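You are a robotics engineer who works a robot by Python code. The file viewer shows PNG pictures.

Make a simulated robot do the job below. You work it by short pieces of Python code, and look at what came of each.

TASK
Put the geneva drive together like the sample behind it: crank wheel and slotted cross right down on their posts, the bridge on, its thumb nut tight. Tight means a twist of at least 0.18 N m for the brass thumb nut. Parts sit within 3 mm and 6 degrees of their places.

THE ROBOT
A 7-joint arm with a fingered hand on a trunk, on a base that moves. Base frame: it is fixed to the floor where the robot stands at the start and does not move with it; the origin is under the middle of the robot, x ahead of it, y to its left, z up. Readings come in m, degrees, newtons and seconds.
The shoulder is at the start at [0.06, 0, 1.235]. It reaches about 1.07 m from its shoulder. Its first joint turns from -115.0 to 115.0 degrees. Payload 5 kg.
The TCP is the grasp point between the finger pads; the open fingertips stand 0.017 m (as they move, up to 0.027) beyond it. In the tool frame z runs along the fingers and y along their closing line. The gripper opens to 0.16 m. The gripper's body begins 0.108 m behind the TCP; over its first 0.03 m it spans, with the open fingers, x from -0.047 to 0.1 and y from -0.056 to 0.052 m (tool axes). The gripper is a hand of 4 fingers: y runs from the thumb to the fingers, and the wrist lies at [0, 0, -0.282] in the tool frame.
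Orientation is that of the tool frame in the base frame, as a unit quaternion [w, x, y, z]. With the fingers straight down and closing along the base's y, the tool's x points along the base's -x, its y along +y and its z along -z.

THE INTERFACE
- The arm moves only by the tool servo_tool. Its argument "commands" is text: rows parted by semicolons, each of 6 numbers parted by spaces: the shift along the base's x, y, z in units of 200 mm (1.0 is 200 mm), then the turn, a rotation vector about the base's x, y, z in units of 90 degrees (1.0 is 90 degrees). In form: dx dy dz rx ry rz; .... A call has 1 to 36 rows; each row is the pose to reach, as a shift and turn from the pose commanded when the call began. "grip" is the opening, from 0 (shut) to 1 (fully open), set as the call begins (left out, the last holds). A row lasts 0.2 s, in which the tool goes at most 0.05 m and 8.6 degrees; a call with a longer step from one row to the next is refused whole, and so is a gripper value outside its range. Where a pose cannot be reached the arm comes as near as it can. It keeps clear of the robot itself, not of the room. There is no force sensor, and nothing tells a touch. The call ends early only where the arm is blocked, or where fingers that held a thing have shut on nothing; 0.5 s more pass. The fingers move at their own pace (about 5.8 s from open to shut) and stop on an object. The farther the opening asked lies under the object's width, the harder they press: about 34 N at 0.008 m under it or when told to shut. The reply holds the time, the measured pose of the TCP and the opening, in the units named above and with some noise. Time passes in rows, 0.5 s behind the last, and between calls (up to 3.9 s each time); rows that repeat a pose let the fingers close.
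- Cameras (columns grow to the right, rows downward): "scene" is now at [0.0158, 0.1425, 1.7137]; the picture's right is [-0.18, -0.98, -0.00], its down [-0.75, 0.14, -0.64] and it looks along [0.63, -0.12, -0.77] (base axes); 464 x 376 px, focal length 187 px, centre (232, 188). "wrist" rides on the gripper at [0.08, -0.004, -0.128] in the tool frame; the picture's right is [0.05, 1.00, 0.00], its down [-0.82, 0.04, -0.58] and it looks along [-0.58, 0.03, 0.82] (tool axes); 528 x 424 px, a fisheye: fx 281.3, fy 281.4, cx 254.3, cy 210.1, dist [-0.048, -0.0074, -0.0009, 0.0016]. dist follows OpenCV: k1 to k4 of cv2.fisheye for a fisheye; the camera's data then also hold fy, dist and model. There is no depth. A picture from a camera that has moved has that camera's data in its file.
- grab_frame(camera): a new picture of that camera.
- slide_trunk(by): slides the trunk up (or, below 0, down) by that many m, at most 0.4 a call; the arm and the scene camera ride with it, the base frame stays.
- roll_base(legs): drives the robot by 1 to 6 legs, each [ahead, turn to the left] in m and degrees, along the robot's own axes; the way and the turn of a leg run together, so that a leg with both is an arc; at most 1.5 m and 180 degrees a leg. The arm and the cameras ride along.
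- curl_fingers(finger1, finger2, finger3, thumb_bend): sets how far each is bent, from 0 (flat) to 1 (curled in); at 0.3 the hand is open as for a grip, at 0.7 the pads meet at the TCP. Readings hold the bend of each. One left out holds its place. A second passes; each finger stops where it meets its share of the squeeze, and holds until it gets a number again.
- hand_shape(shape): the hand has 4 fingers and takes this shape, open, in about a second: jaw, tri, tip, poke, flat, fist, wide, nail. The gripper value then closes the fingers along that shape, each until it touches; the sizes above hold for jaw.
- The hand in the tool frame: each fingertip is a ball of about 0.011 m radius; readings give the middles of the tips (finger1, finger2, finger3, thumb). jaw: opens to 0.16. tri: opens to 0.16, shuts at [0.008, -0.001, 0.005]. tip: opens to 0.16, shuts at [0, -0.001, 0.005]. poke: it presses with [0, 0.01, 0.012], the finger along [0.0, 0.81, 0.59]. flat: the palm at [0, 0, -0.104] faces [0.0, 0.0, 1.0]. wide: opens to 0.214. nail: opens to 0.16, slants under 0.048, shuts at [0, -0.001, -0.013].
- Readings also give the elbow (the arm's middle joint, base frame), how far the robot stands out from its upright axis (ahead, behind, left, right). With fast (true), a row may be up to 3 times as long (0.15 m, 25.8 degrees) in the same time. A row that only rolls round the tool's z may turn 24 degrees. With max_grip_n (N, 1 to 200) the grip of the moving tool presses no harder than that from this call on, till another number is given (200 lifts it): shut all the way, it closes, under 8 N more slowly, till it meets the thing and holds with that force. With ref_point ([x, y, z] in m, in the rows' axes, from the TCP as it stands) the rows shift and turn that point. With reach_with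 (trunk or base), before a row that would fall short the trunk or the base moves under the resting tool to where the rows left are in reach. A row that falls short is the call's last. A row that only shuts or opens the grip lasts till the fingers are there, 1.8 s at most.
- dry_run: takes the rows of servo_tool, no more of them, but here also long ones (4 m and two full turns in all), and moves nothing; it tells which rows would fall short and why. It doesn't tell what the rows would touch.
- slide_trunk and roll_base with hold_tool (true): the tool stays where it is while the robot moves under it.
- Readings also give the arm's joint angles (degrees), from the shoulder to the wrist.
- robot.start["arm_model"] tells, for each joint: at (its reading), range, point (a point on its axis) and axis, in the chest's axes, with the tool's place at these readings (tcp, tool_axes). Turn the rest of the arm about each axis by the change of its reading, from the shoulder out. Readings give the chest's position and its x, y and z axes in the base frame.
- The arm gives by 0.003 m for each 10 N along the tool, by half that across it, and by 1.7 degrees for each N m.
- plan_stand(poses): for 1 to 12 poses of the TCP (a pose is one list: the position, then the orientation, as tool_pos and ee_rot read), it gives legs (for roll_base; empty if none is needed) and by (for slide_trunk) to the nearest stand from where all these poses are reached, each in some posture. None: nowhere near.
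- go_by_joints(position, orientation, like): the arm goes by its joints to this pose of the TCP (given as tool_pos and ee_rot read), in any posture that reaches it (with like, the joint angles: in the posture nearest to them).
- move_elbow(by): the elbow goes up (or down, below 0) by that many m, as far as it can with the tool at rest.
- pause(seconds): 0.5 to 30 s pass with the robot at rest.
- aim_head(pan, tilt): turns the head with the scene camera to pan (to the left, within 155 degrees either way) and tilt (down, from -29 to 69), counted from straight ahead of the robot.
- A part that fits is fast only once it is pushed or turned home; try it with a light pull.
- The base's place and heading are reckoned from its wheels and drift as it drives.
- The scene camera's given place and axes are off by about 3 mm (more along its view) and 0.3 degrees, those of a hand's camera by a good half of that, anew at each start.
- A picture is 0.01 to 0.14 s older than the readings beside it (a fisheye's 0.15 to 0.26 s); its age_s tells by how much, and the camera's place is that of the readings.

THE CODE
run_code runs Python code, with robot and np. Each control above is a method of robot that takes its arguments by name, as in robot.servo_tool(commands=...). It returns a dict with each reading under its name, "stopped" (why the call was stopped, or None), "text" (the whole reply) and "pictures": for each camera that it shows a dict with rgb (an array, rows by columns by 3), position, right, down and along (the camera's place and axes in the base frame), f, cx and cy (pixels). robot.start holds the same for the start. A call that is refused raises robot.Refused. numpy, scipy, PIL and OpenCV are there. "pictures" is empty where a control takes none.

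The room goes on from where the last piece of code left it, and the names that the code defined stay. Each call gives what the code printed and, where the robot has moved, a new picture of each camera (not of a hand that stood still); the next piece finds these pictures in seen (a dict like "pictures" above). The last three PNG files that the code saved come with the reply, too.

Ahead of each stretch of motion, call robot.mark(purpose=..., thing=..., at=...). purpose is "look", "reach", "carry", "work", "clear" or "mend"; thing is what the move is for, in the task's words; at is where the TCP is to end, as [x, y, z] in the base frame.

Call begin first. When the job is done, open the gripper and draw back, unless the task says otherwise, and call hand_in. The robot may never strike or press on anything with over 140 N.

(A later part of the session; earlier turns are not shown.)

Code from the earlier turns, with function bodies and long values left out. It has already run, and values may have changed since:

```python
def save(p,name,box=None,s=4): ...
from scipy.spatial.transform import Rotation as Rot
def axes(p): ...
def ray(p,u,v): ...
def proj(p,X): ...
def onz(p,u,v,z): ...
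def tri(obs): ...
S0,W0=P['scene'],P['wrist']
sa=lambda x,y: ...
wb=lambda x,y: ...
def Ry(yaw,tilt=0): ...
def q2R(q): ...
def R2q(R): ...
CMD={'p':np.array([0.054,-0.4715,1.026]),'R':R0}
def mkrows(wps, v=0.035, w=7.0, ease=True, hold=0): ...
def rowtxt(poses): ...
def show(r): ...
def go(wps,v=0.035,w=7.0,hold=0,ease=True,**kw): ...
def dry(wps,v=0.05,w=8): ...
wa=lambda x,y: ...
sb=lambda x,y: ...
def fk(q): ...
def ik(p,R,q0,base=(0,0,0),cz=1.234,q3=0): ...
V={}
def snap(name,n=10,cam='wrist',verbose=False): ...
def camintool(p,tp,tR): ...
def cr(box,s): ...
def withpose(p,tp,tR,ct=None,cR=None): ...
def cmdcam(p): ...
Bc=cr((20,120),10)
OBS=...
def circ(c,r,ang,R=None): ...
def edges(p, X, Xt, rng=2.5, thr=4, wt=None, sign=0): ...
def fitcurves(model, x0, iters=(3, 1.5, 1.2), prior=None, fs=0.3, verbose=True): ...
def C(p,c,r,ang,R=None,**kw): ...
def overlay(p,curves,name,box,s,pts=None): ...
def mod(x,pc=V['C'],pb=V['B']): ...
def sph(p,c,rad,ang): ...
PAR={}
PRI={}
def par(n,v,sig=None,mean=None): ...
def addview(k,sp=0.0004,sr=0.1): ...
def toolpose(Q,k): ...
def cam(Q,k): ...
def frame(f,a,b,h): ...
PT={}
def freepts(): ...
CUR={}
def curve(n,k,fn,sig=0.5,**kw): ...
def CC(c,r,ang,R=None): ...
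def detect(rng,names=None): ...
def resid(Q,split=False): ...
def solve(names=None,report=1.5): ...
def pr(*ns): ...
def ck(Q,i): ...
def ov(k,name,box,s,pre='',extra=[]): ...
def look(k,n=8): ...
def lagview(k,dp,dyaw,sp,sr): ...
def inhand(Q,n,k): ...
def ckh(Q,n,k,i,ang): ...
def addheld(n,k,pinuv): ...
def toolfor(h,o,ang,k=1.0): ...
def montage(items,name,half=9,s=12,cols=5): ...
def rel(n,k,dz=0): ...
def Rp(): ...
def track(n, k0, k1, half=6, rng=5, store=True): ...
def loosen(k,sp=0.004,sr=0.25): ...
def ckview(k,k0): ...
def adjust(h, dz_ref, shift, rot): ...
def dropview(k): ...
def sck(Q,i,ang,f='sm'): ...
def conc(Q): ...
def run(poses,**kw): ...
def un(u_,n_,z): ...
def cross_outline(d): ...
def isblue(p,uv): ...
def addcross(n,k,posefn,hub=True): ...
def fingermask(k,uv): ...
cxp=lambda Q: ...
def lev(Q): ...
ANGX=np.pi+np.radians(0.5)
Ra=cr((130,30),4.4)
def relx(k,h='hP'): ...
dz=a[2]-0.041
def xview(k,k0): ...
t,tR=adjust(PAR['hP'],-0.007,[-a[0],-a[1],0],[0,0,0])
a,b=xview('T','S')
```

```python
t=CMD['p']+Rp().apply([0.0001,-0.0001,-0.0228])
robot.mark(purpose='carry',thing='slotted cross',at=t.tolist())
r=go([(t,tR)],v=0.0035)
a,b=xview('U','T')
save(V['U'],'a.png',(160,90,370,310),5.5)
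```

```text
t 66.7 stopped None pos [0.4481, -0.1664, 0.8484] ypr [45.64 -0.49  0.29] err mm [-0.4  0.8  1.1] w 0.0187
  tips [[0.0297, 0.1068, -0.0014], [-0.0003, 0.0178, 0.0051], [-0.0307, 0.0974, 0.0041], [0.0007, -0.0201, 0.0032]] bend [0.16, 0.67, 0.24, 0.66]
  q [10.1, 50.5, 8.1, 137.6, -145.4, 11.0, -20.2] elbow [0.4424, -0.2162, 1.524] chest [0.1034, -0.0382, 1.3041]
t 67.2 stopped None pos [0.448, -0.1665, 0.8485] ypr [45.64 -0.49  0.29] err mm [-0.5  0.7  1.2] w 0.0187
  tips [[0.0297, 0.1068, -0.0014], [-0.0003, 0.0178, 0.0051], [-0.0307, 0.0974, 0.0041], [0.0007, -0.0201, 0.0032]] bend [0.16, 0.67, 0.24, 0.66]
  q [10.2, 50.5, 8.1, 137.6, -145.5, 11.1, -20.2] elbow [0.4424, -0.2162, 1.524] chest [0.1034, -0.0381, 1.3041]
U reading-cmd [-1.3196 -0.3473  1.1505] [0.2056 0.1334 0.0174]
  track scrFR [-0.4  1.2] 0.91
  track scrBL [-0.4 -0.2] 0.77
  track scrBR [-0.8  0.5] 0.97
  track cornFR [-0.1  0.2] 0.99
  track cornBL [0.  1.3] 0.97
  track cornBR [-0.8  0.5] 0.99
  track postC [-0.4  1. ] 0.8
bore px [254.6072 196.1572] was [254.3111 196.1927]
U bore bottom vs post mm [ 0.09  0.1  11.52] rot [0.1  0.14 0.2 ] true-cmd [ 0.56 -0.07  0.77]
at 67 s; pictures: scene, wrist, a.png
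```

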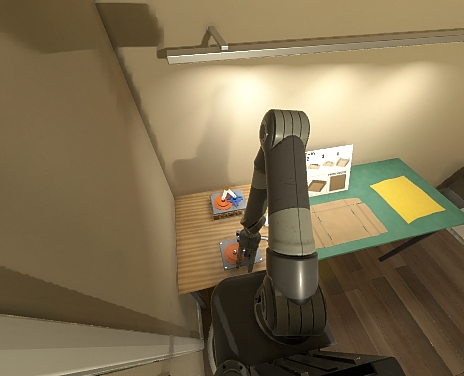

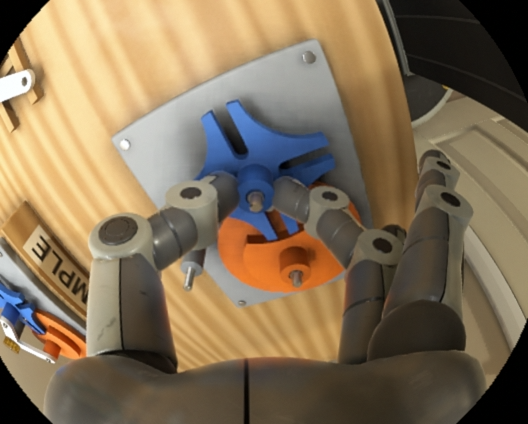

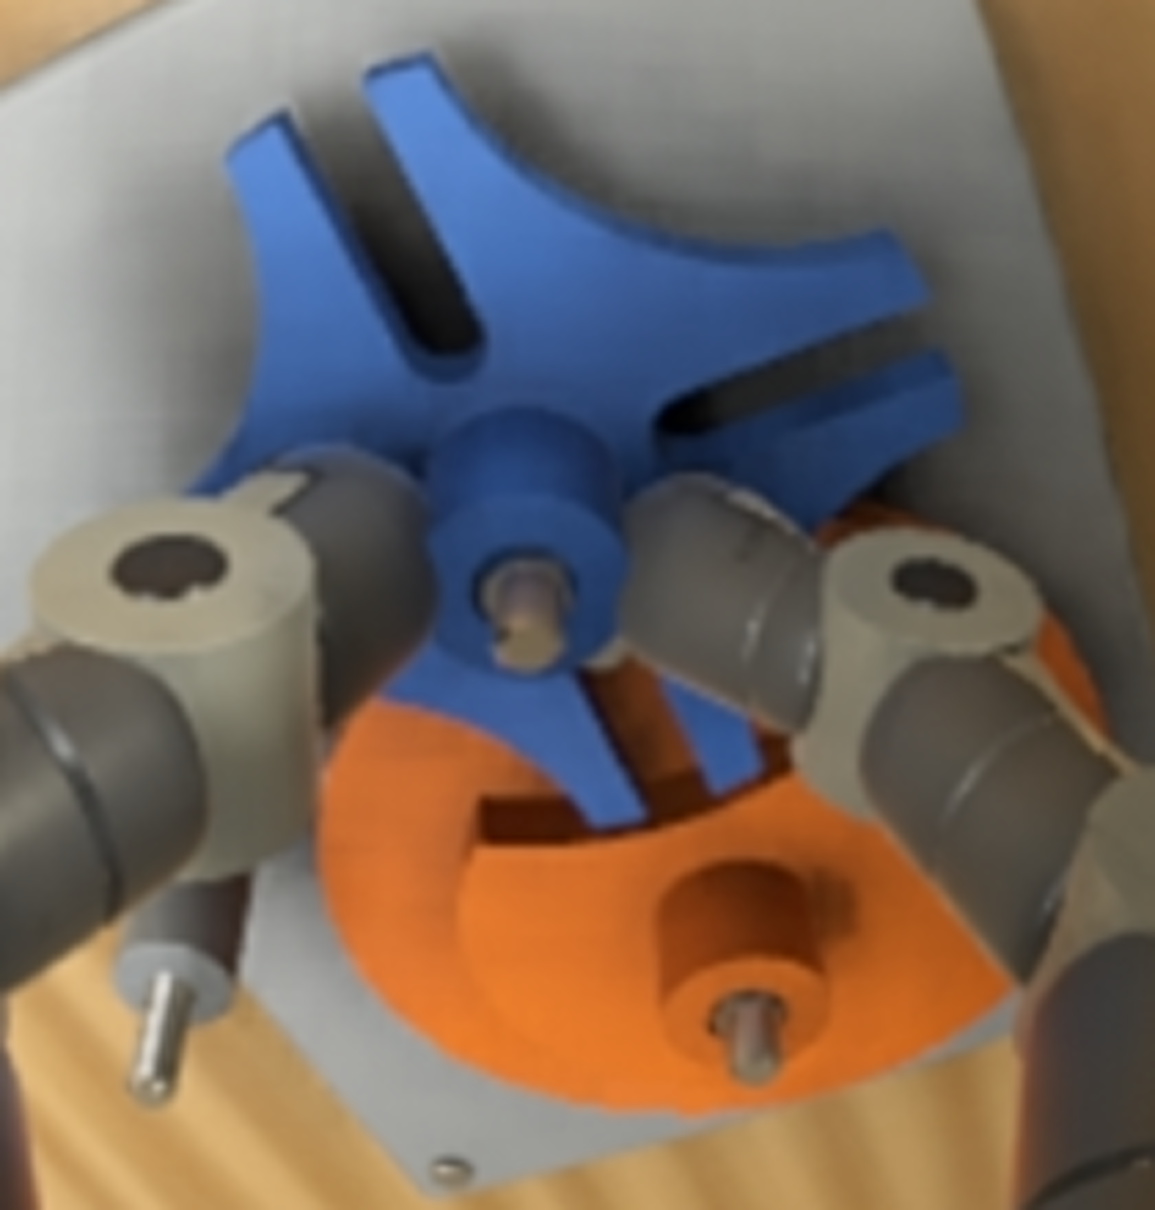

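```python
Ua=cr((160,90),5.5)
for n_,uv in dict(postX=(528,646),postC=(754,1067),stud=(152,1093),pillar=(172,982),scrBL=(450,1174)).items(): OBS[n_]['U']=Ua(*uv)
for k in 'ST': dropview(k)
solve(); pr('stud','hstud','hpil','hpost','D'); relx('U')
save(V['R'],'a.png',(0,5,90,130),9)
save(V['M'],'b.png',(280,295,365,360),12)
save(W0,'c.png',(245,298,315,345),14)
```

```text
cost 178.6 1381 {'postC:B': 2.0, 'scrBL:Q': 1.5, 'cornBL:L': 1.8, 'cornBL:Q': 1.6, 'cornBL:U': 2.8, 'cornBR:L': 1.6, 'cornFR:U': 1.9, 'cornFL:L': 1.9, 'scornFL:D': 1.9}
stud [34.97 63.98] +- [0.17 0.23]
hstud [56.38] +- [0.32]
hpil [38.24] +- [0.34]
hpost [47.4] +- [0.29]
D [69.92] +- [0.25]
U bore bottom vs post mm [ 0.37  0.25 11.8 ] rot [-0.15  0.16  0.23] true-cmd [0.75 0.11 1.04]
at 67 s; pictures: a.png, b.png, c.png
```

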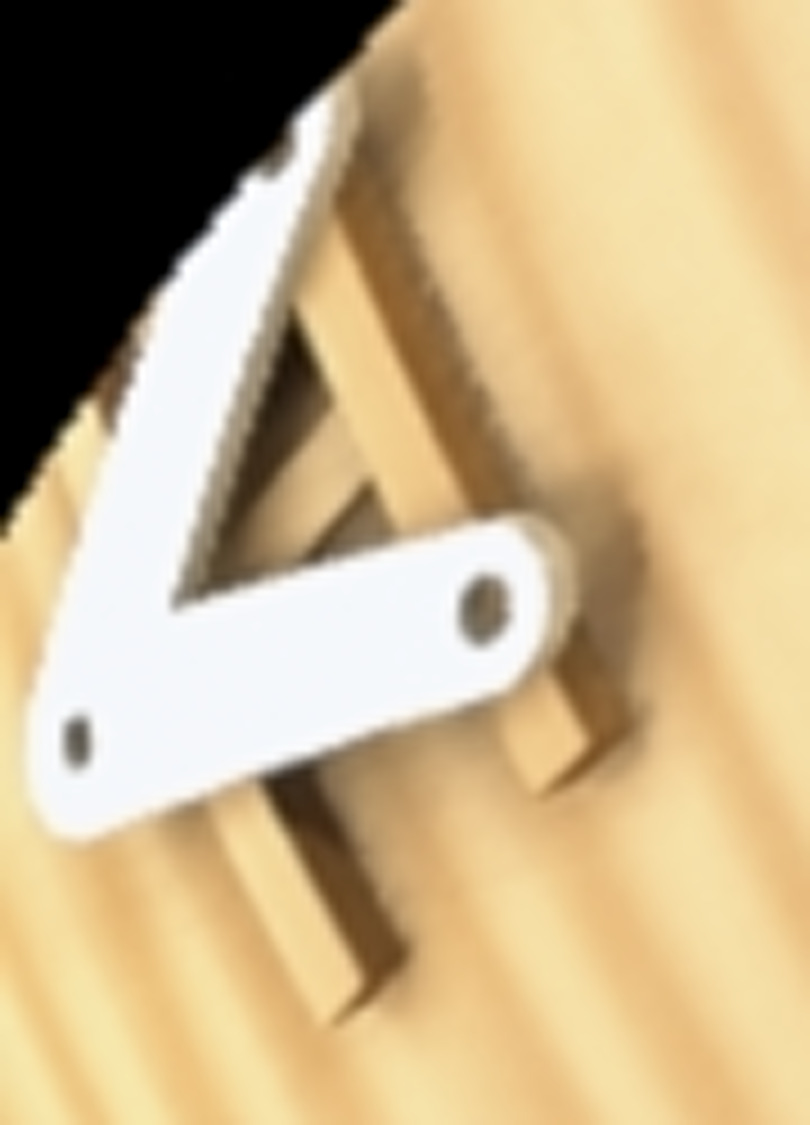

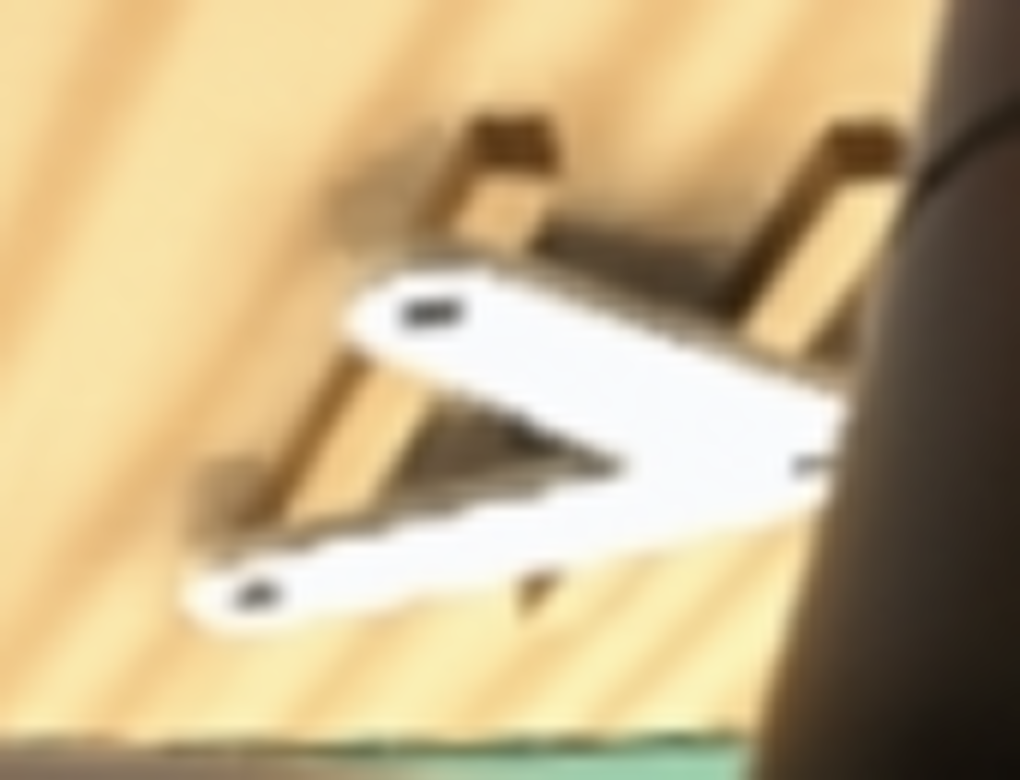

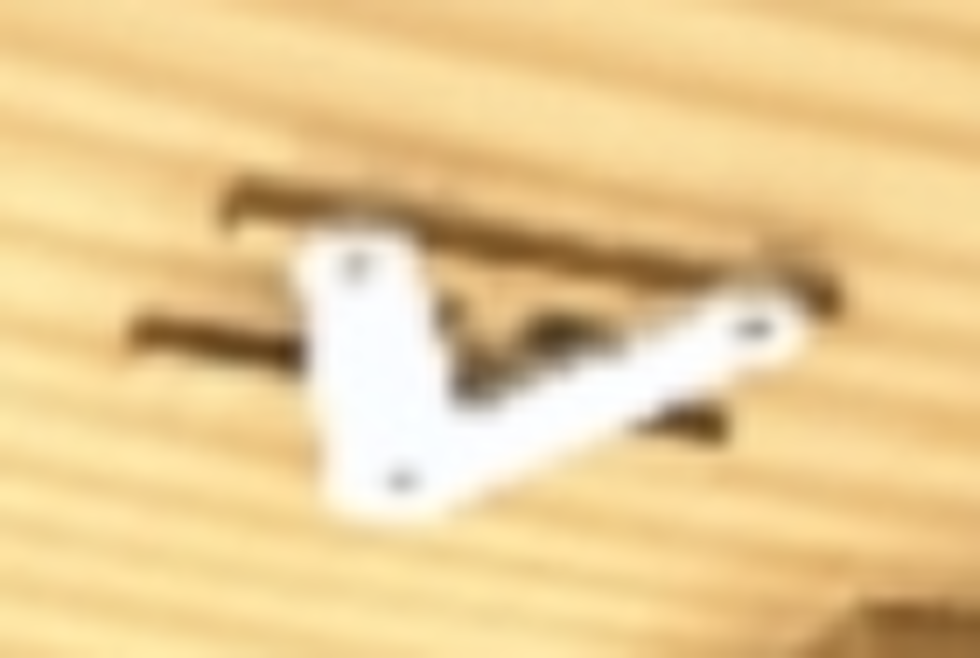

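```python
Rb_=cr((0,5),9); Mb=cr((280,295),12); Q=dict(PAR)
def T(**o): return tri([(cam(Q,k),*uv) for k,uv in o.items()])
bC=T(B=Bc(545,229),R=Rb_(484,610),M=Mb(433,313)); bX=T(B=Bc(175,264),M=Mb(257,595)); bS=T(B=Bc(454,682),R=Rb_(78,742),M=Mb(813,463))
print(bC,bX,bS,sep='\n')
ang=np.arctan2(*(bX[0]-bC[0])[1::-1]); print(np.degrees(ang),np.linalg.norm(bX[0]-bC[0]))
L=lambda X:np.round(Rot.from_euler('z',-ang).apply(X-[*bC[0][:2],0.798])*1000,1)
print('S',L(bS[0]),'C',L(bC[0]))
for n_,o in dict(crotch=dict(B=Bc(413,522),R=Rb_(170,611),M=Mb(628,465)),r1top_in=dict(B=Bc(700,278),R=Rb_(540,799),M=Mb(557,173)),r1top_out=dict(B=Bc(692,203),R=Rb_(588,750),M=Mb(477,173)),r1bot_out=dict(B=Bc(724,178),R=Rb_(636,722),M=Mb(470,118)),r2top=dict(R=Rb_(362,984),M=Mb(838,177)),r2top_far=dict(R=Rb_(330,1027),M=Mb(912,175)),r2bot=dict(R=Rb_(410,957),M=Mb(830,122))).items():
    X,e=T(**o); print(n_,L(X),e)
pR=cam(Q,'R'); pB=cam(Q,'B')
for z in(0.800,0.802,0.804,0.806): print(z,'bar R',L(onz(pR,*Rb_(370,485),z)),L(onz(pR,*Rb_(300,555),z)),L(onz(pR,*Rb_(330,412),z)),'B',L(onz(pB,*Bc(385,310),z)),L(onz(pB,*Bc(445,300),z)))
zb=bC[0][2]
print('edges',L(onz(pR,*Rb_(350,562),zb)),L(onz(pR,*Rb_(380,732),zb)),L(onz(pR,*Rb_(547,600),zb)))
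for th in(0.004,0.005,0.006): print(th,L(onz(pR,*Rb_(547,600),zb)),L(onz(pR,*Rb_(574,588),zb-th)))
print('nut',PAR['pnuthole'])
```

```text
(array([ 0.5208, -0.3473,  0.8124]), [array([0.08, 0.1 ]), array([-0.08,  0.02]), array([-0.15, -0.01])])
(array([ 0.4997, -0.4142,  0.8125]), [array([0.02, 0.05]), array([-0.04,  0.  ])])
(array([ 0.5708, -0.3994,  0.8128]), [array([ 0.08, -0.06]), array([ 0.09, -0.13]), array([0.1 , 0.11])])
-107.46390889649004 0.07007996154372324
S [34.6 63.4 14.8] C [ 0.   0.  14.4]
crotch [34.  38.4 15.3] [array([-0.19, -0.31]), array([ 0.7 , -0.43]), array([0.72, 0.32])]
r1top_in [-19.6   9.3   8.6] [array([ 0.5 , -0.41]), array([-0.19, -0.32]), array([0.24, 0.33])]
r1top_out [-20.1  -0.3   9.2] [array([ 0.1 , -0.08]), array([ 0.39, -0.34]), array([0.32, 0.27])]
r1bot_out [-19.4  -0.1   0.5] [array([-0.08, -0.16]), array([-0.21,  0.15]), array([ 0.02, -0.12])]
r2top [-19.7  44.2   8.4] [array([ 0.46, -0.33]), array([0.31, 0.26])]
r2top_far [-20.   53.4   7.8] [array([ 0.03, -0.02]), array([0.02, 0.02])]
r2bot [-19.8  44.4  -0.1] [array([-0.12,  0.08]), array([-0.08, -0.07])]
0.8 bar R [28.9 16.1  2. ] [30.2 29.7  2. ] [41.3 17.   2. ] B [41.6 14.3  2. ] [29.9 13.5  2. ]
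0.802 bar R [28.  14.5  4. ] [29.2 27.9  4. ] [40.3 15.4  4. ] B [39.8 13.5  4. ] [28.2 12.7  4. ]
0.804 bar R [27.  12.9  6. ] [28.3 26.2  6. ] [39.2 13.8  6. ] B [38.1 12.6  6. ] [26.5 11.8  6. ]
0.806 bar R [26.1 11.3  8. ] [27.3 24.5  8. ] [38.1 12.2  8. ] B [36.3 11.8  8. ] [24.8 11.   8. ]
edges [18.  13.1 14.4] [-0.8 19.6 14.4] [-4.9 -7.7 14.4]
0.004 [-4.9 -7.7 14.4] [-4.9 -8.4 10.4]
0.005 [-4.9 -7.7 14.4] [-4.6 -7.7  9.4]
0.006 [-4.9 -7.7 14.4] [-4.3 -6.9  8.4]
nut [ 0.365  -0.2934  0.8103]
at 67 s; pictures: none, as the robot has not moved
```

```python
t=CMD['p'].copy(); tR=CMD['R']
e=t+Rp().apply([0.02,0.005,0.05])
robot.mark(purpose='clear',thing='slotted cross',at=e.tolist())
Rz=lambda d:Rot.from_euler('z',d,degrees=True)
r=run([(t+[0,0,dz],tR) for dz in(0.0005,0.004,0.012,0.024,0.036)]+[(t+Rp().apply([0.008,0.002,0.045]),Rz(4)*tR),(e,Rz(8)*tR)],grip=0.25)
p=look('V'); loosen('V',0.002,0.2)
save(p,'a.png',(130,50,400,310),4.5)
```

```text
t 69.9 stopped None pos [0.4462, -0.1896, 0.8961] ypr [53.9  -0.31  0.1 ] err mm [-1.1 -1.9 -1.2] w 0.0406
  tips [[0.0305, 0.1248, -0.0155], [-0.0007, 0.0294, 0.0072], [-0.03, 0.1248, -0.0152], [-0.0009, -0.0332, 0.0047]] bend [0.01, 0.6, 0.01, 0.6]
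  q [6.7, 40.7, 1.7, 140.2, -138.6, 1.3, -31.2] elbow [0.414, -0.1835, 1.5723] chest [0.1034, -0.0383, 1.3056]
t 70.4 stopped None pos [0.4463, -0.1892, 0.896] ypr [53.74 -0.41  0.05] err mm [-1.  -1.5 -1.3] w 0.0406
  tips [[0.0305, 0.1248, -0.0155], [-0.0007, 0.0294, 0.0072], [-0.03, 0.1248, -0.0152], [-0.0009, -0.0332, 0.0047]] bend [0.01, 0.6, 0.01, 0.6]
  q [6.6, 40.7, 1.7, 140.2, -138.6, 1.4, -31.1] elbow [0.4133, -0.181, 1.5727] chest [0.1035, -0.038, 1.3057]
V reading-cmd [-0.7164  0.0758 -0.319 ] [ 0.0811 -0.0375  0.1345]
at 70 s; pictures: scene, wrist, a.png
```

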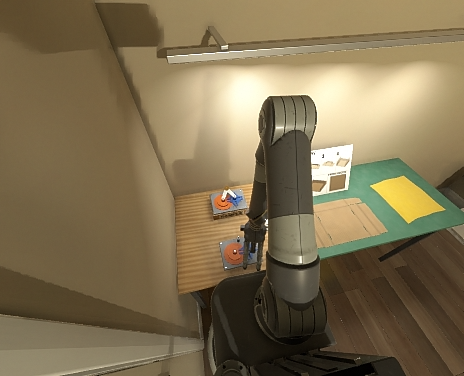

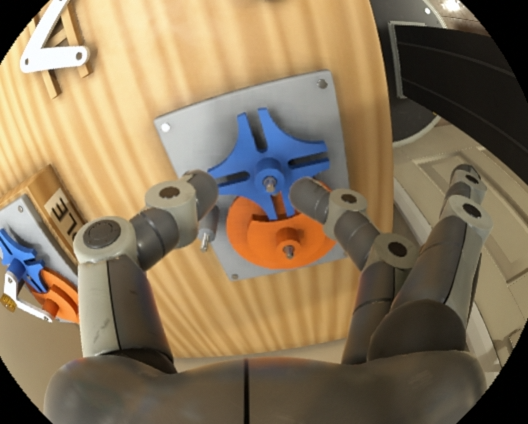

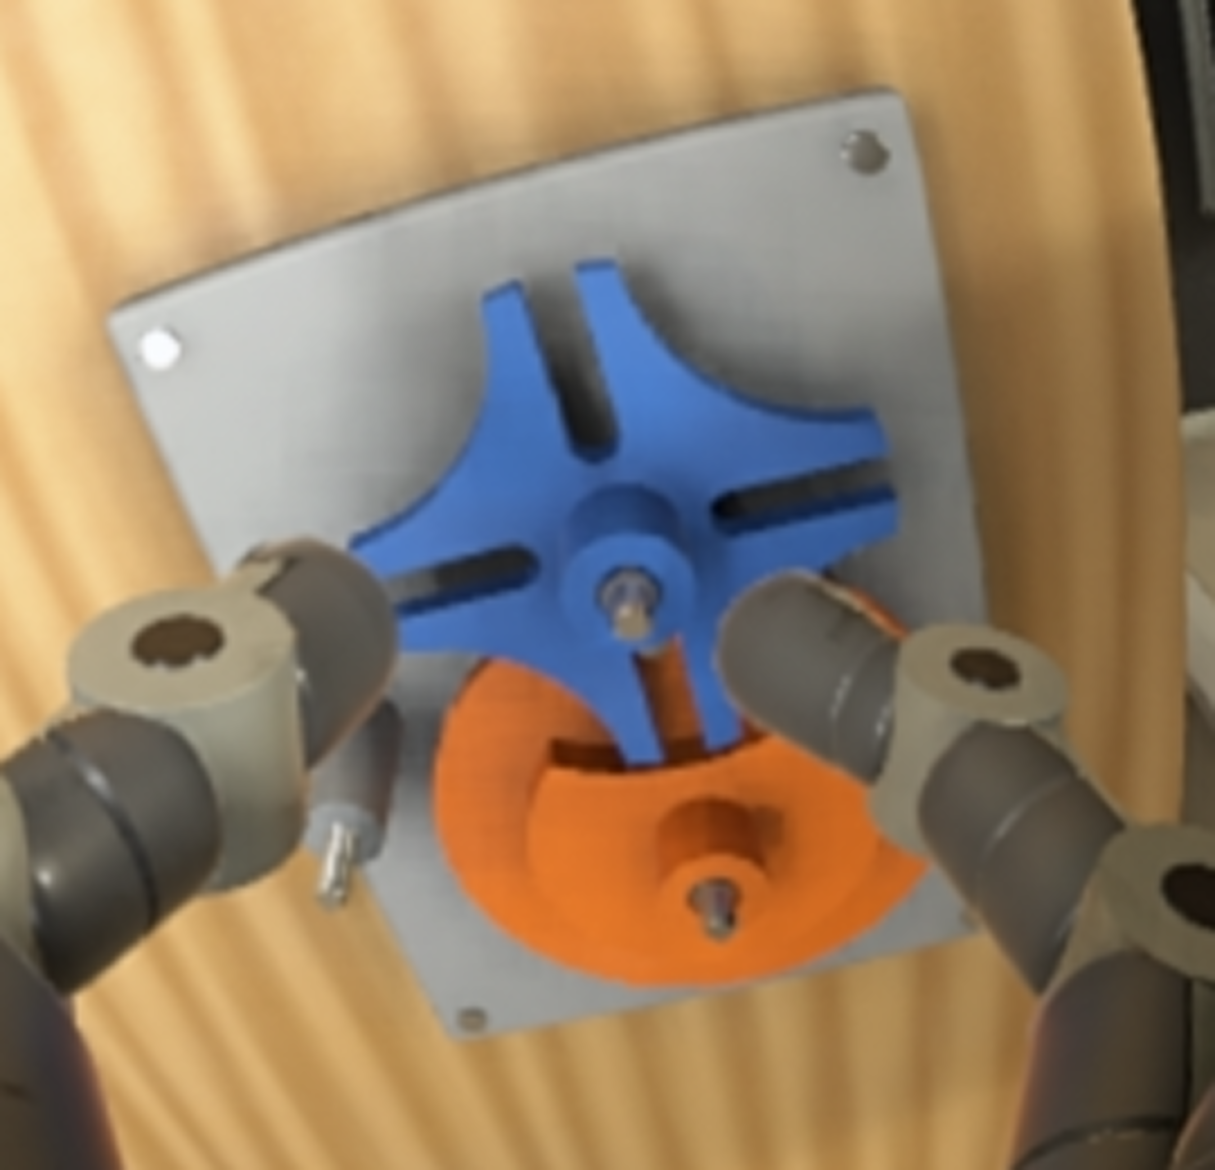

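```python
Va=cr((130,50),4.5)
for n_,uv in dict(scrBR=(160,349),scrFR=(866,152),scrBL=(472,1022),postX=(631,622),postC=(718,928),stud=(331,900),pillar=(341,833)).items(): OBS[n_]['V']=Va(*uv)
curve('pck0V','V',lambda Q:sck(Q,0,np.r_[np.arange(-20,80,6)],'pl'))
solve(['vV'],0); detect(1.5,['pck0V'])
par('br',[*bC[0],ang]); par('brd',[0.010,0.0035,0.0028,0.0055],[.002,.002,.002,.002])
PT['brC']=lambda Q:frame(Q['br'],0,0,0); PT['brX']=lambda Q:frame(Q['br'],Q['D'][0],0,0); PT['brS']=lambda Q:frame(Q['br'],*Q['stud'],0); PAR.pop('pbrC')
OBS['brC'].update(R=Rb_(484,610),M=Mb(433,313)); OBS['brX']=dict(B=Bc(175,264),M=Mb(257,595)); OBS['brS']=dict(B=Bc(454,682),R=Rb_(78,742))
solve(); pr('br','stud','D')
YB=np.degrees(PAR['br'][3])+180
g=frame(PAR['br'],0.035,0.032,0); t=np.r_[g[:2],0.85]
robot.mark(purpose='reach',thing='bridge',at=t.tolist())
r=robot.hand_shape(shape='jaw'); show(r)
r=go([(t*0.8+CMD['p']*0.2+[0,0,0.018],Ry(YB-3)),(t,Ry(YB))],v=0.025,grip=0.64)
p=look('W'); loosen('W',0.0012,0.15)
save(p,'a.png',(120,60,400,290),4.5)
```

```text
cost 184.7 1434 {'postC:B': 2.0, 'scrBL:Q': 1.5, 'cornBL:L': 1.8, 'cornBL:Q': 1.6, 'cornBL:U': 2.8, 'cornBR:L': 1.6, 'scrFR:U': 1.7, 'cornFR:U': 1.8, 'cornFL:L': 2.0, 'scornFL:D': 1.9}
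br [  520.43  -347.13   812.53 -1875.37] +- [0.82 1.07 2.2  4.59]
stud [34.96 63.97] +- [0.16 0.21]
D [69.97] +- [0.23]
t 71.3 stopped None pos [0.4463, -0.1892, 0.896] ypr [53.74 -0.41  0.05] err mm [-1.  -1.5 -1.3] w 0.16
  tips [[0.0298, 0.0923, 0.0065], [0.0004, 0.0878, 0.007], [-0.0302, 0.0922, 0.0055], [0.0005, -0.0879, 0.0068]] bend [0.29, 0.31, 0.29, 0.32]
  q [6.6, 40.7, 1.7, 140.2, -138.6, 1.4, -31.1] elbow [0.4133, -0.181, 1.5727] chest [0.1035, -0.0379, 1.3057]
t 74.0 stopped None pos [0.538, -0.3909, 0.8507] ypr [72.34  0.05  0.32] err mm [-2.5 -0.8  0.7] w 0.1016
  tips [[0.0303, 0.0619, 0.0065], [0.0001, 0.0606, 0.0058], [-0.0293, 0.0622, 0.006], [0.0, -0.064, 0.0041]] bend [0.45, 0.45, 0.44, 0.45]
  q [9.3, 56.8, -14.3, 105.6, -140.4, -25.6, -44.3] elbow [0.4546, -0.2369, 1.4838] chest [0.1033, -0.0382, 1.3055]
t 74.5 stopped None pos [0.5383, -0.3906, 0.8507] ypr [72.34 -0.04  0.25] err mm [-2.2 -0.5  0.7] w 0.1016
  tips [[0.0303, 0.0619, 0.0065], [0.0001, 0.0606, 0.0058], [-0.0293, 0.0622, 0.006], [0.0, -0.064, 0.0041]] bend [0.45, 0.45, 0.44, 0.45]
  q [9.3, 56.7, -14.2, 105.7, -140.4, -25.3, -44.4] elbow [0.4545, -0.2348, 1.4855] chest [0.1035, -0.038, 1.3054]
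W reading-cmd [-1.4687 -1.053  -0.3023] [ 0.0548  0.2171 -0.2492]
at 75 s; pictures: scene, wrist, a.png
```

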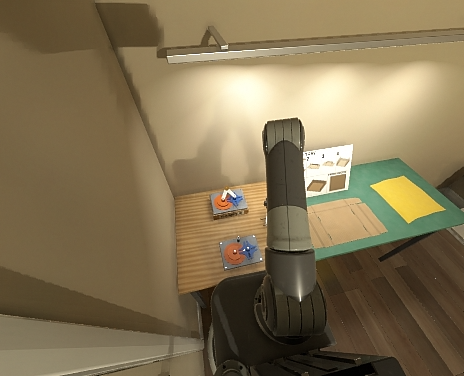

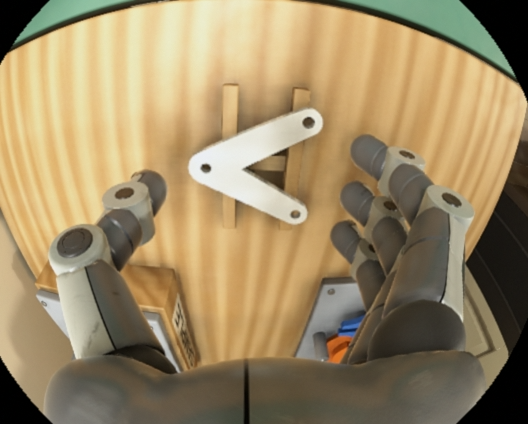

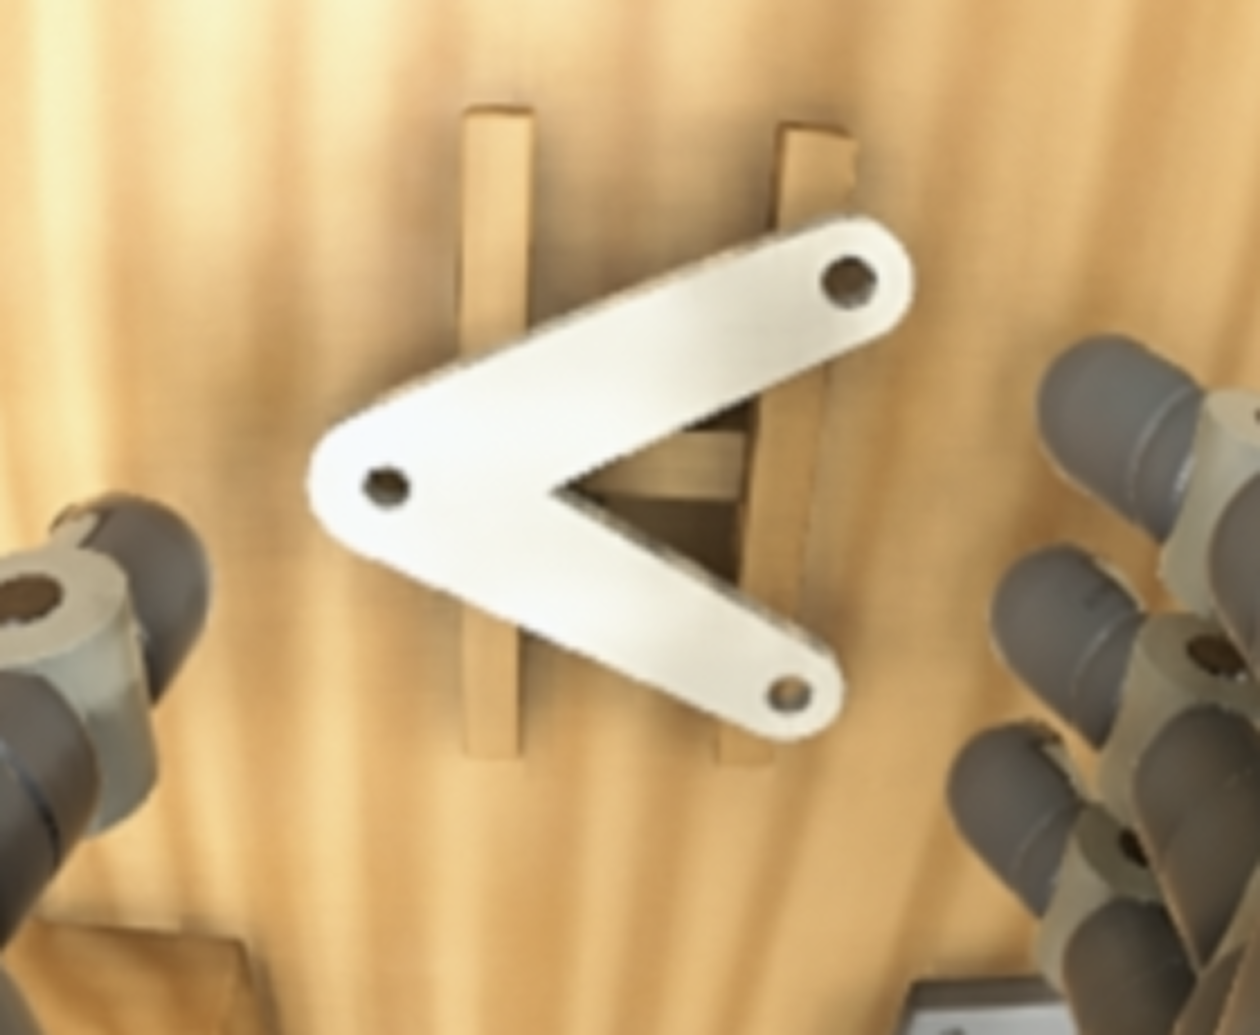

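```python
Wa=cr((120,60),4.5)
OBS['brX']['W']=Wa(848,281); OBS['brC']['W']=Wa(789,694); OBS['brS']['W']=Wa(386,486)
par('brd',[0.0092,0.012,0.0038,0.0034,0.0055],[.002,.002,.002,.002,.001])
brp=lambda Q:(Q['br'][:3],Rot.from_euler('z',Q['br'][3]))
def holes(Q): return np.array([[0,0,0],[Q['D'][0],0,0],[*Q['stud'],0]])
def addbridge(n,k,posefn,outer=True):
    def f(i,j,ang):
        def fn(Q): o,R=posefn(Q); return CC(o+R.apply(holes(Q)[i]),Q['brd'][j],ang,R)
        return fn
    for i,j in((0,2),(1,2),(2,3)): curve(n+k+'h%d'%i,k,f(i,j,np.arange(0,360,30)))
    if outer:
        curve(n+k+'o0',k,f(0,0,np.arange(160,270,15))); curve(n+k+'o1',k,f(1,0,np.arange(215,300,15))); curve(n+k+'o2',k,f(2,1,np.arange(75,150,15)))
addbridge('br','W',brp); solve(['vW'],0); detect(2,['brW']); solve(); pr('br','brd','vW','stud','D')
tp,tRm=toolpose(PAR,'W'); off=tp-CMD['p']; print(off,np.degrees((tRm*CMD['R'].inv()).as_rotvec()))
Q=dict(PAR); pW=cam(Q,'W'); r=V['W']['r']
ov('W','a.png',(120,90,400,270),4.5,extra=[sph(pW,tp+tRm.apply(r['fingertips'][i]),0.011 if i<3 else 0.013,np.arange(0,360,5)) for i in range(4)])
```

```text
cost 189.4 1502 {'postC:B': 2.0, 'scrBL:Q': 1.5, 'cornBL:L': 1.8, 'cornBL:Q': 1.6, 'cornBL:U': 2.8, 'cornBR:L': 1.6, 'scrFR:U': 1.7, 'cornFR:U': 1.8, 'cornFL:L': 2.0, 'scornFL:D': 1.9}
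br [  520.12  -347.17   812.5  -1874.27] +- [0.66 0.77 2.12 3.2 ]
brd [ 9.14 12.09  3.74  3.31  5.5 ] +- [0.14 0.2  0.08 0.1  1.  ]
vW [ 0.53 -0.11  0.12  0.74  0.3  -0.91] +- [0.78 0.87 0.61 2.35 2.52 2.29]
stud [34.94 64.  ] +- [0.14 0.17]
D [69.96] +- [0.19]
[-0.0002 -0.0006 -0.    ] [ 0.07    0.1257 -0.1766]
at 75 s; pictures: a.png
```

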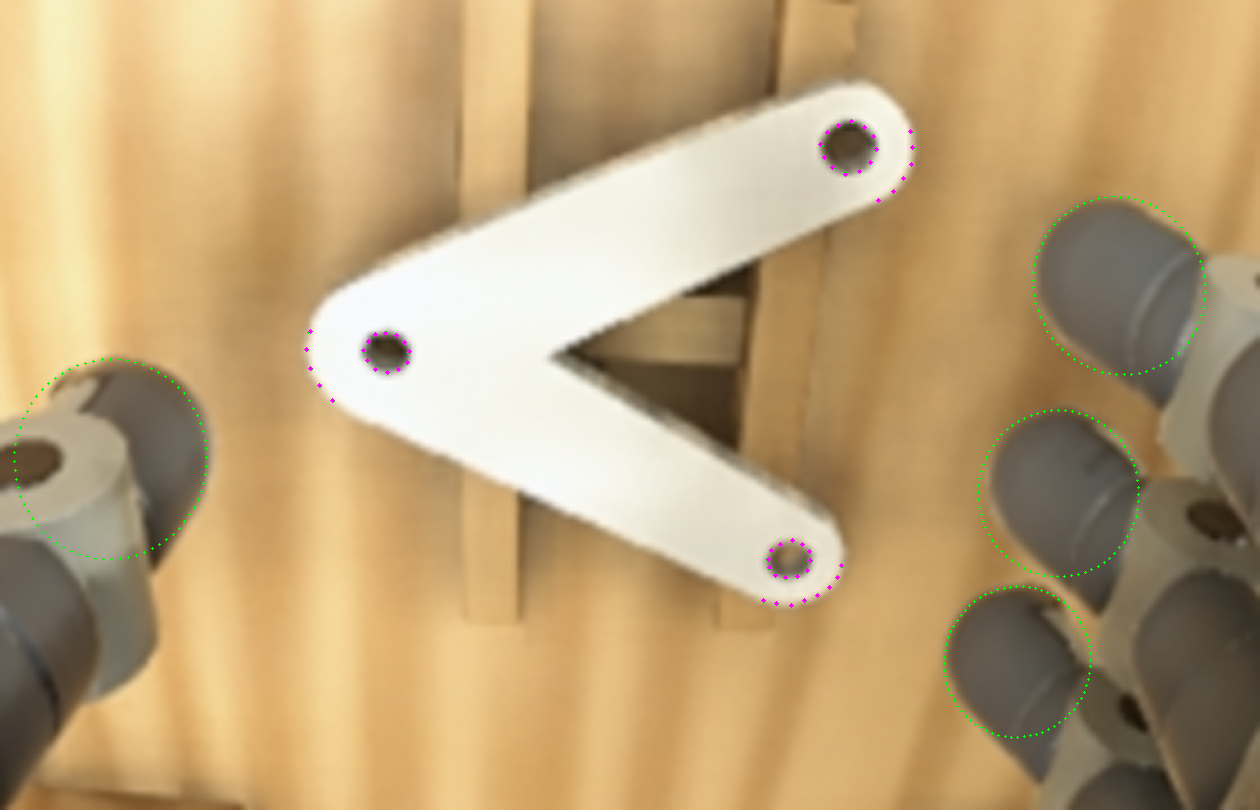

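```python
g=frame(PAR['br'],0.035,0.0338,0); t=np.r_[g[:2]-off[:2]+[0.0003,0],0.8170]; YB=np.degrees(PAR['br'][3])+180.1
robot.mark(purpose='reach',thing='bridge',at=t.tolist())
r=go([(t+[0,0,0.012],Ry(YB)),(t,Ry(YB))],v=0.008)
p=look('X'); loosen('X',0.002,0.2)
addbridge('br','X',brp); detect(3,['brX']); solve(['vX'],0); detect(1.5,['brX']); solve(['vX']); 
tp,tRm=toolpose(PAR,'X'); print('true',tp,'true-cmd',tp-CMD['p'],np.degrees((tRm*CMD['R'].inv()).as_rotvec()))
print([tRm.inv().apply(PT[n_](PAR)-tp) for n_ in('brC','brX','brS')])
ov('X','a.png',(110,90,410,290),4.2)
```

```text
t 76.0 stopped None pos [0.5422, -0.3905, 0.8176] ypr [72.75 -0.04  0.25] err mm [-0.2 -0.5  0.6] w 0.1016
  tips [[0.0306, 0.062, 0.0065], [0.0, 0.0613, 0.006], [-0.0293, 0.0622, 0.006], [0.0, -0.064, 0.0041]] bend [0.44, 0.44, 0.44, 0.45]
  q [10.0, 61.1, -13.0, 102.9, -139.7, -23.5, -45.9] elbow [0.4644, -0.244, 1.4579] chest [0.1033, -0.0379, 1.3055]
t 76.5 stopped None pos [0.5422, -0.3905, 0.8175] ypr [72.75  0.07  0.48] err mm [-0.2 -0.5  0.5] w 0.1016
  tips [[0.0306, 0.062, 0.0065], [0.0, 0.0613, 0.006], [-0.0293, 0.0622, 0.006], [0.0, -0.064, 0.0041]] bend [0.44, 0.44, 0.44, 0.45]
  q [9.9, 61.1, -13.2, 102.9, -139.7, -23.6, -45.7] elbow [0.4644, -0.244, 1.4579] chest [0.1035, -0.0378, 1.3055]
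X reading-cmd [-1.3888  0.1432  0.9188] [0.1414 0.5108 0.1102]
cost 193.9 1563 {'postC:B': 2.0, 'scrBL:Q': 1.5, 'cornBL:L': 1.8, 'cornBL:Q': 1.6, 'cornBL:U': 2.8, 'cornBR:L': 1.6, 'scrFR:U': 1.7, 'cornFR:U': 1.8, 'cornFL:L': 2.0, 'scornFL:D': 1.9}
true [ 0.5431 -0.3902  0.8176] true-cmd [ 0.0006 -0.0002  0.0006] [0.1936 0.3133 0.0888]
[array([-0.0343,  0.0346,  0.0054]), array([0.0356, 0.0348, 0.0053]), array([ 0.0008, -0.0293,  0.0049])]
at 76 s; pictures: scene, wrist, a.png
```

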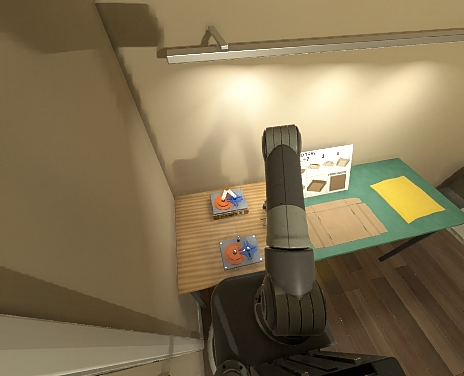

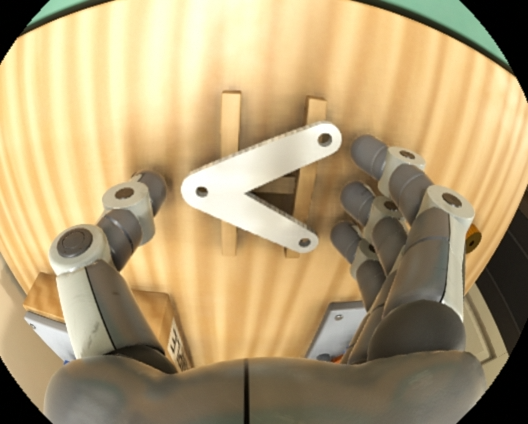

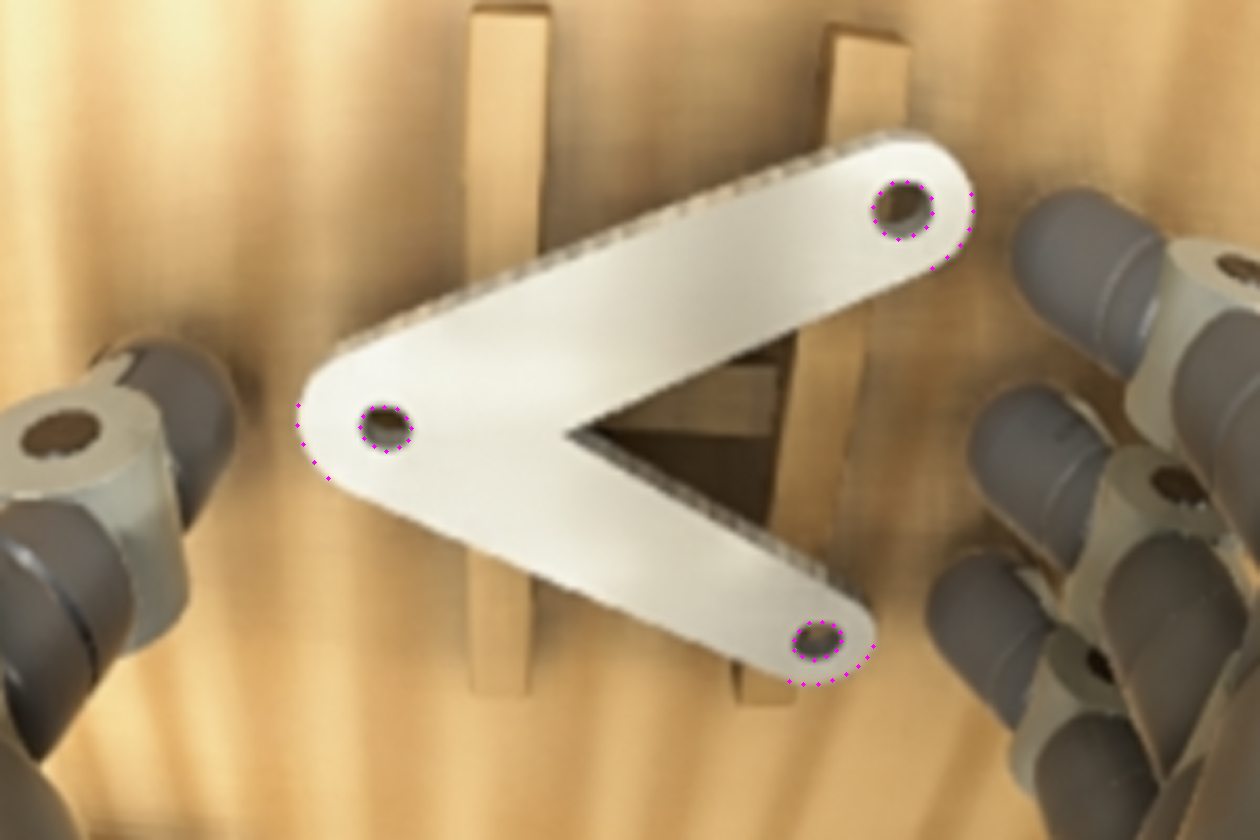

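```python
t=CMD['p']+CMD['R'].apply([0.0004,0.0005,0.0005])
r=go([(t,CMD['R'])],hold=1,grip=0.46,max_grip_n=16)
p=look('Y'); loosen('Y',0.002,0.2)
par('hY',[-0.035,0.034,0.005,0,0,np.pi-0.001]); addbridge('hY','Y',lambda Q:inhand(Q,'hY','Y'),outer=False)
detect(3,['hYY']); solve(['hY'],0); detect(1.5,['hYY']); solve(['hY'],0); pr('hY')
ov('Y','a.png',(110,90,410,290),4.2)
```

```text
t 78.0 stopped None pos [0.5397, -0.3884, 0.8173] ypr [72.75  0.    0.57] err mm [-2.1  1.9  0.8] w 0.0757
  tips [[0.0301, 0.0492, 0.0055], [0.0, 0.0412, 0.0057], [-0.03, 0.049, 0.0052], [0.0002, -0.0539, 0.0041]] bend [0.51, 0.55, 0.51, 0.5]
  q [10.0, 61.1, -13.2, 103.1, -139.8, -23.5, -45.9] elbow [0.4644, -0.244, 1.4579] chest [0.1019, -0.0367, 1.3036]
t 78.5 stopped None pos [0.5395, -0.3883, 0.8172] ypr [73.01  0.07  0.48] err mm [-2.3  2.   0.7] w 0.0759
  tips [[0.0301, 0.0492, 0.0055], [0.0, 0.0412, 0.0057], [-0.03, 0.049, 0.0052], [0.0002, -0.0539, 0.0041]] bend [0.51, 0.55, 0.51, 0.5]
  q [9.9, 61.1, -13.2, 103.0, -139.8, -23.5, -45.9] elbow [0.4644, -0.244, 1.4579] chest [0.1019, -0.0368, 1.3036]
Y reading-cmd [-1.6586  1.267   2.6788] [0.1905 0.5304 0.053 ]
hY [ -33.95   33.15    5.37    2.46   18.63 3142.96] +- [ 0.24  0.12  0.3  11.98 13.67  3.83]
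at 78 s; pictures: scene, wrist, a.png
```

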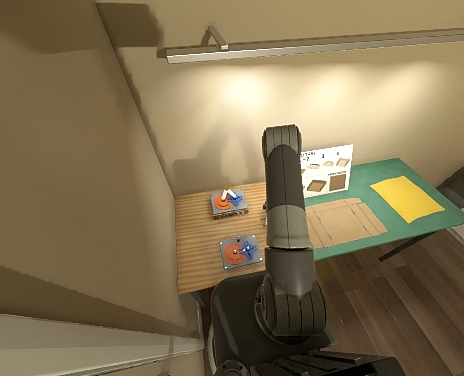

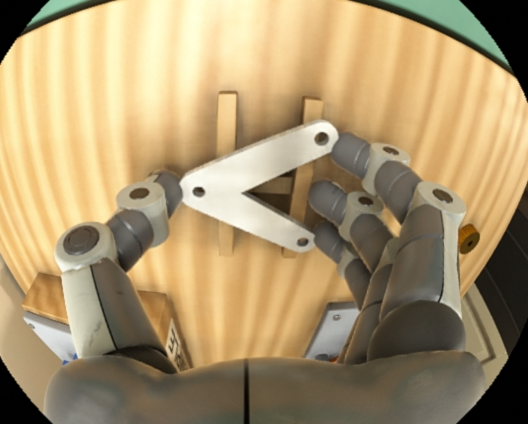

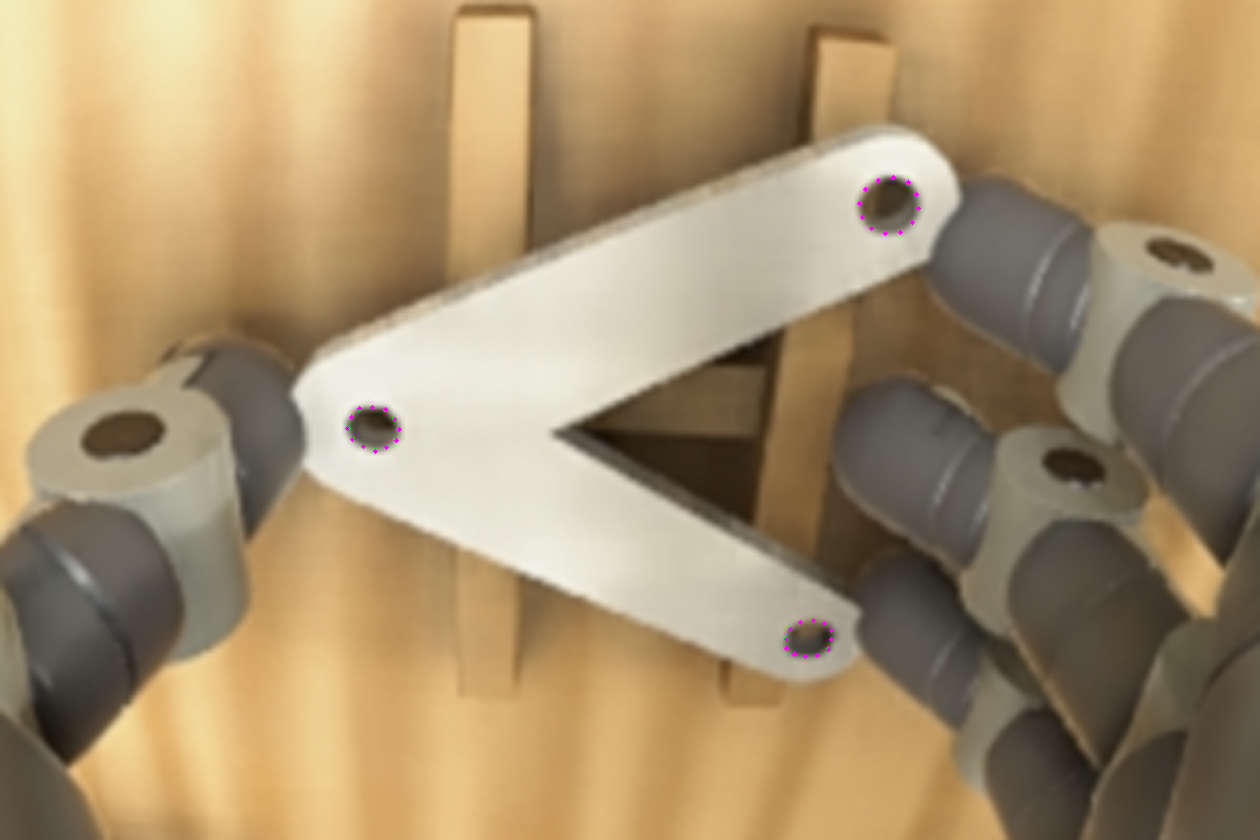

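```python
t=CMD['p']+[0,0,0.025]
robot.mark(purpose='carry',thing='bridge',at=t.tolist())
r=go([(t,CMD['R'])],v=0.006)
p=look('Z'); loosen('Z',0.002,0.2)
par('hZ',PAR['hY']); addbridge('hZ','Z',lambda Q:inhand(Q,'hZ','Z'),outer=False)
detect(3,['hZZ']); solve(['hZ'],0); detect(1.5,['hZZ']); solve(['hZ'],0); pr('hZ')
ov('Z','a.png',(110,70,410,290),4.2)
```

```text
t 79.9 stopped None pos [0.541, -0.3911, 0.8417] ypr [72.75 -0.07  0.09] err mm [-0.8 -0.8  0.2] w 0.076
  tips [[0.0294, 0.0479, 0.0064], [0.0003, 0.0399, 0.0057], [-0.03, 0.049, 0.0052], [-0.0001, -0.0534, 0.0038]] bend [0.51, 0.55, 0.51, 0.5]
  q [9.3, 58.1, -14.2, 104.6, -139.6, -25.1, -45.4] elbow [0.4592, -0.2366, 1.4753] chest [0.1023, -0.037, 1.3036]
t 80.4 stopped None pos [0.5409, -0.3911, 0.8415] ypr [72.75 -0.14  0.18] err mm [-0.9 -0.8  0. ] w 0.0764
  tips [[0.0294, 0.0479, 0.0064], [0.0003, 0.0399, 0.0057], [-0.0299, 0.0491, 0.007], [-0.0001, -0.0534, 0.0038]] bend [0.51, 0.55, 0.51, 0.5]
  q [9.2, 58.1, -14.2, 104.6, -139.6, -25.1, -45.3] elbow [0.4567, -0.2349, 1.4742] chest [0.1023, -0.037, 1.3036]
Z reading-cmd [ 0.137  -1.7742 -0.3397] [0.0365 0.2591 0.0608]
hZ [ -33.78   32.89    5.16    4.62   15.81 3144.42] +- [ 0.24  0.12  0.31 12.03 13.74  3.83]
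at 80 s; pictures: scene, wrist, a.png
```

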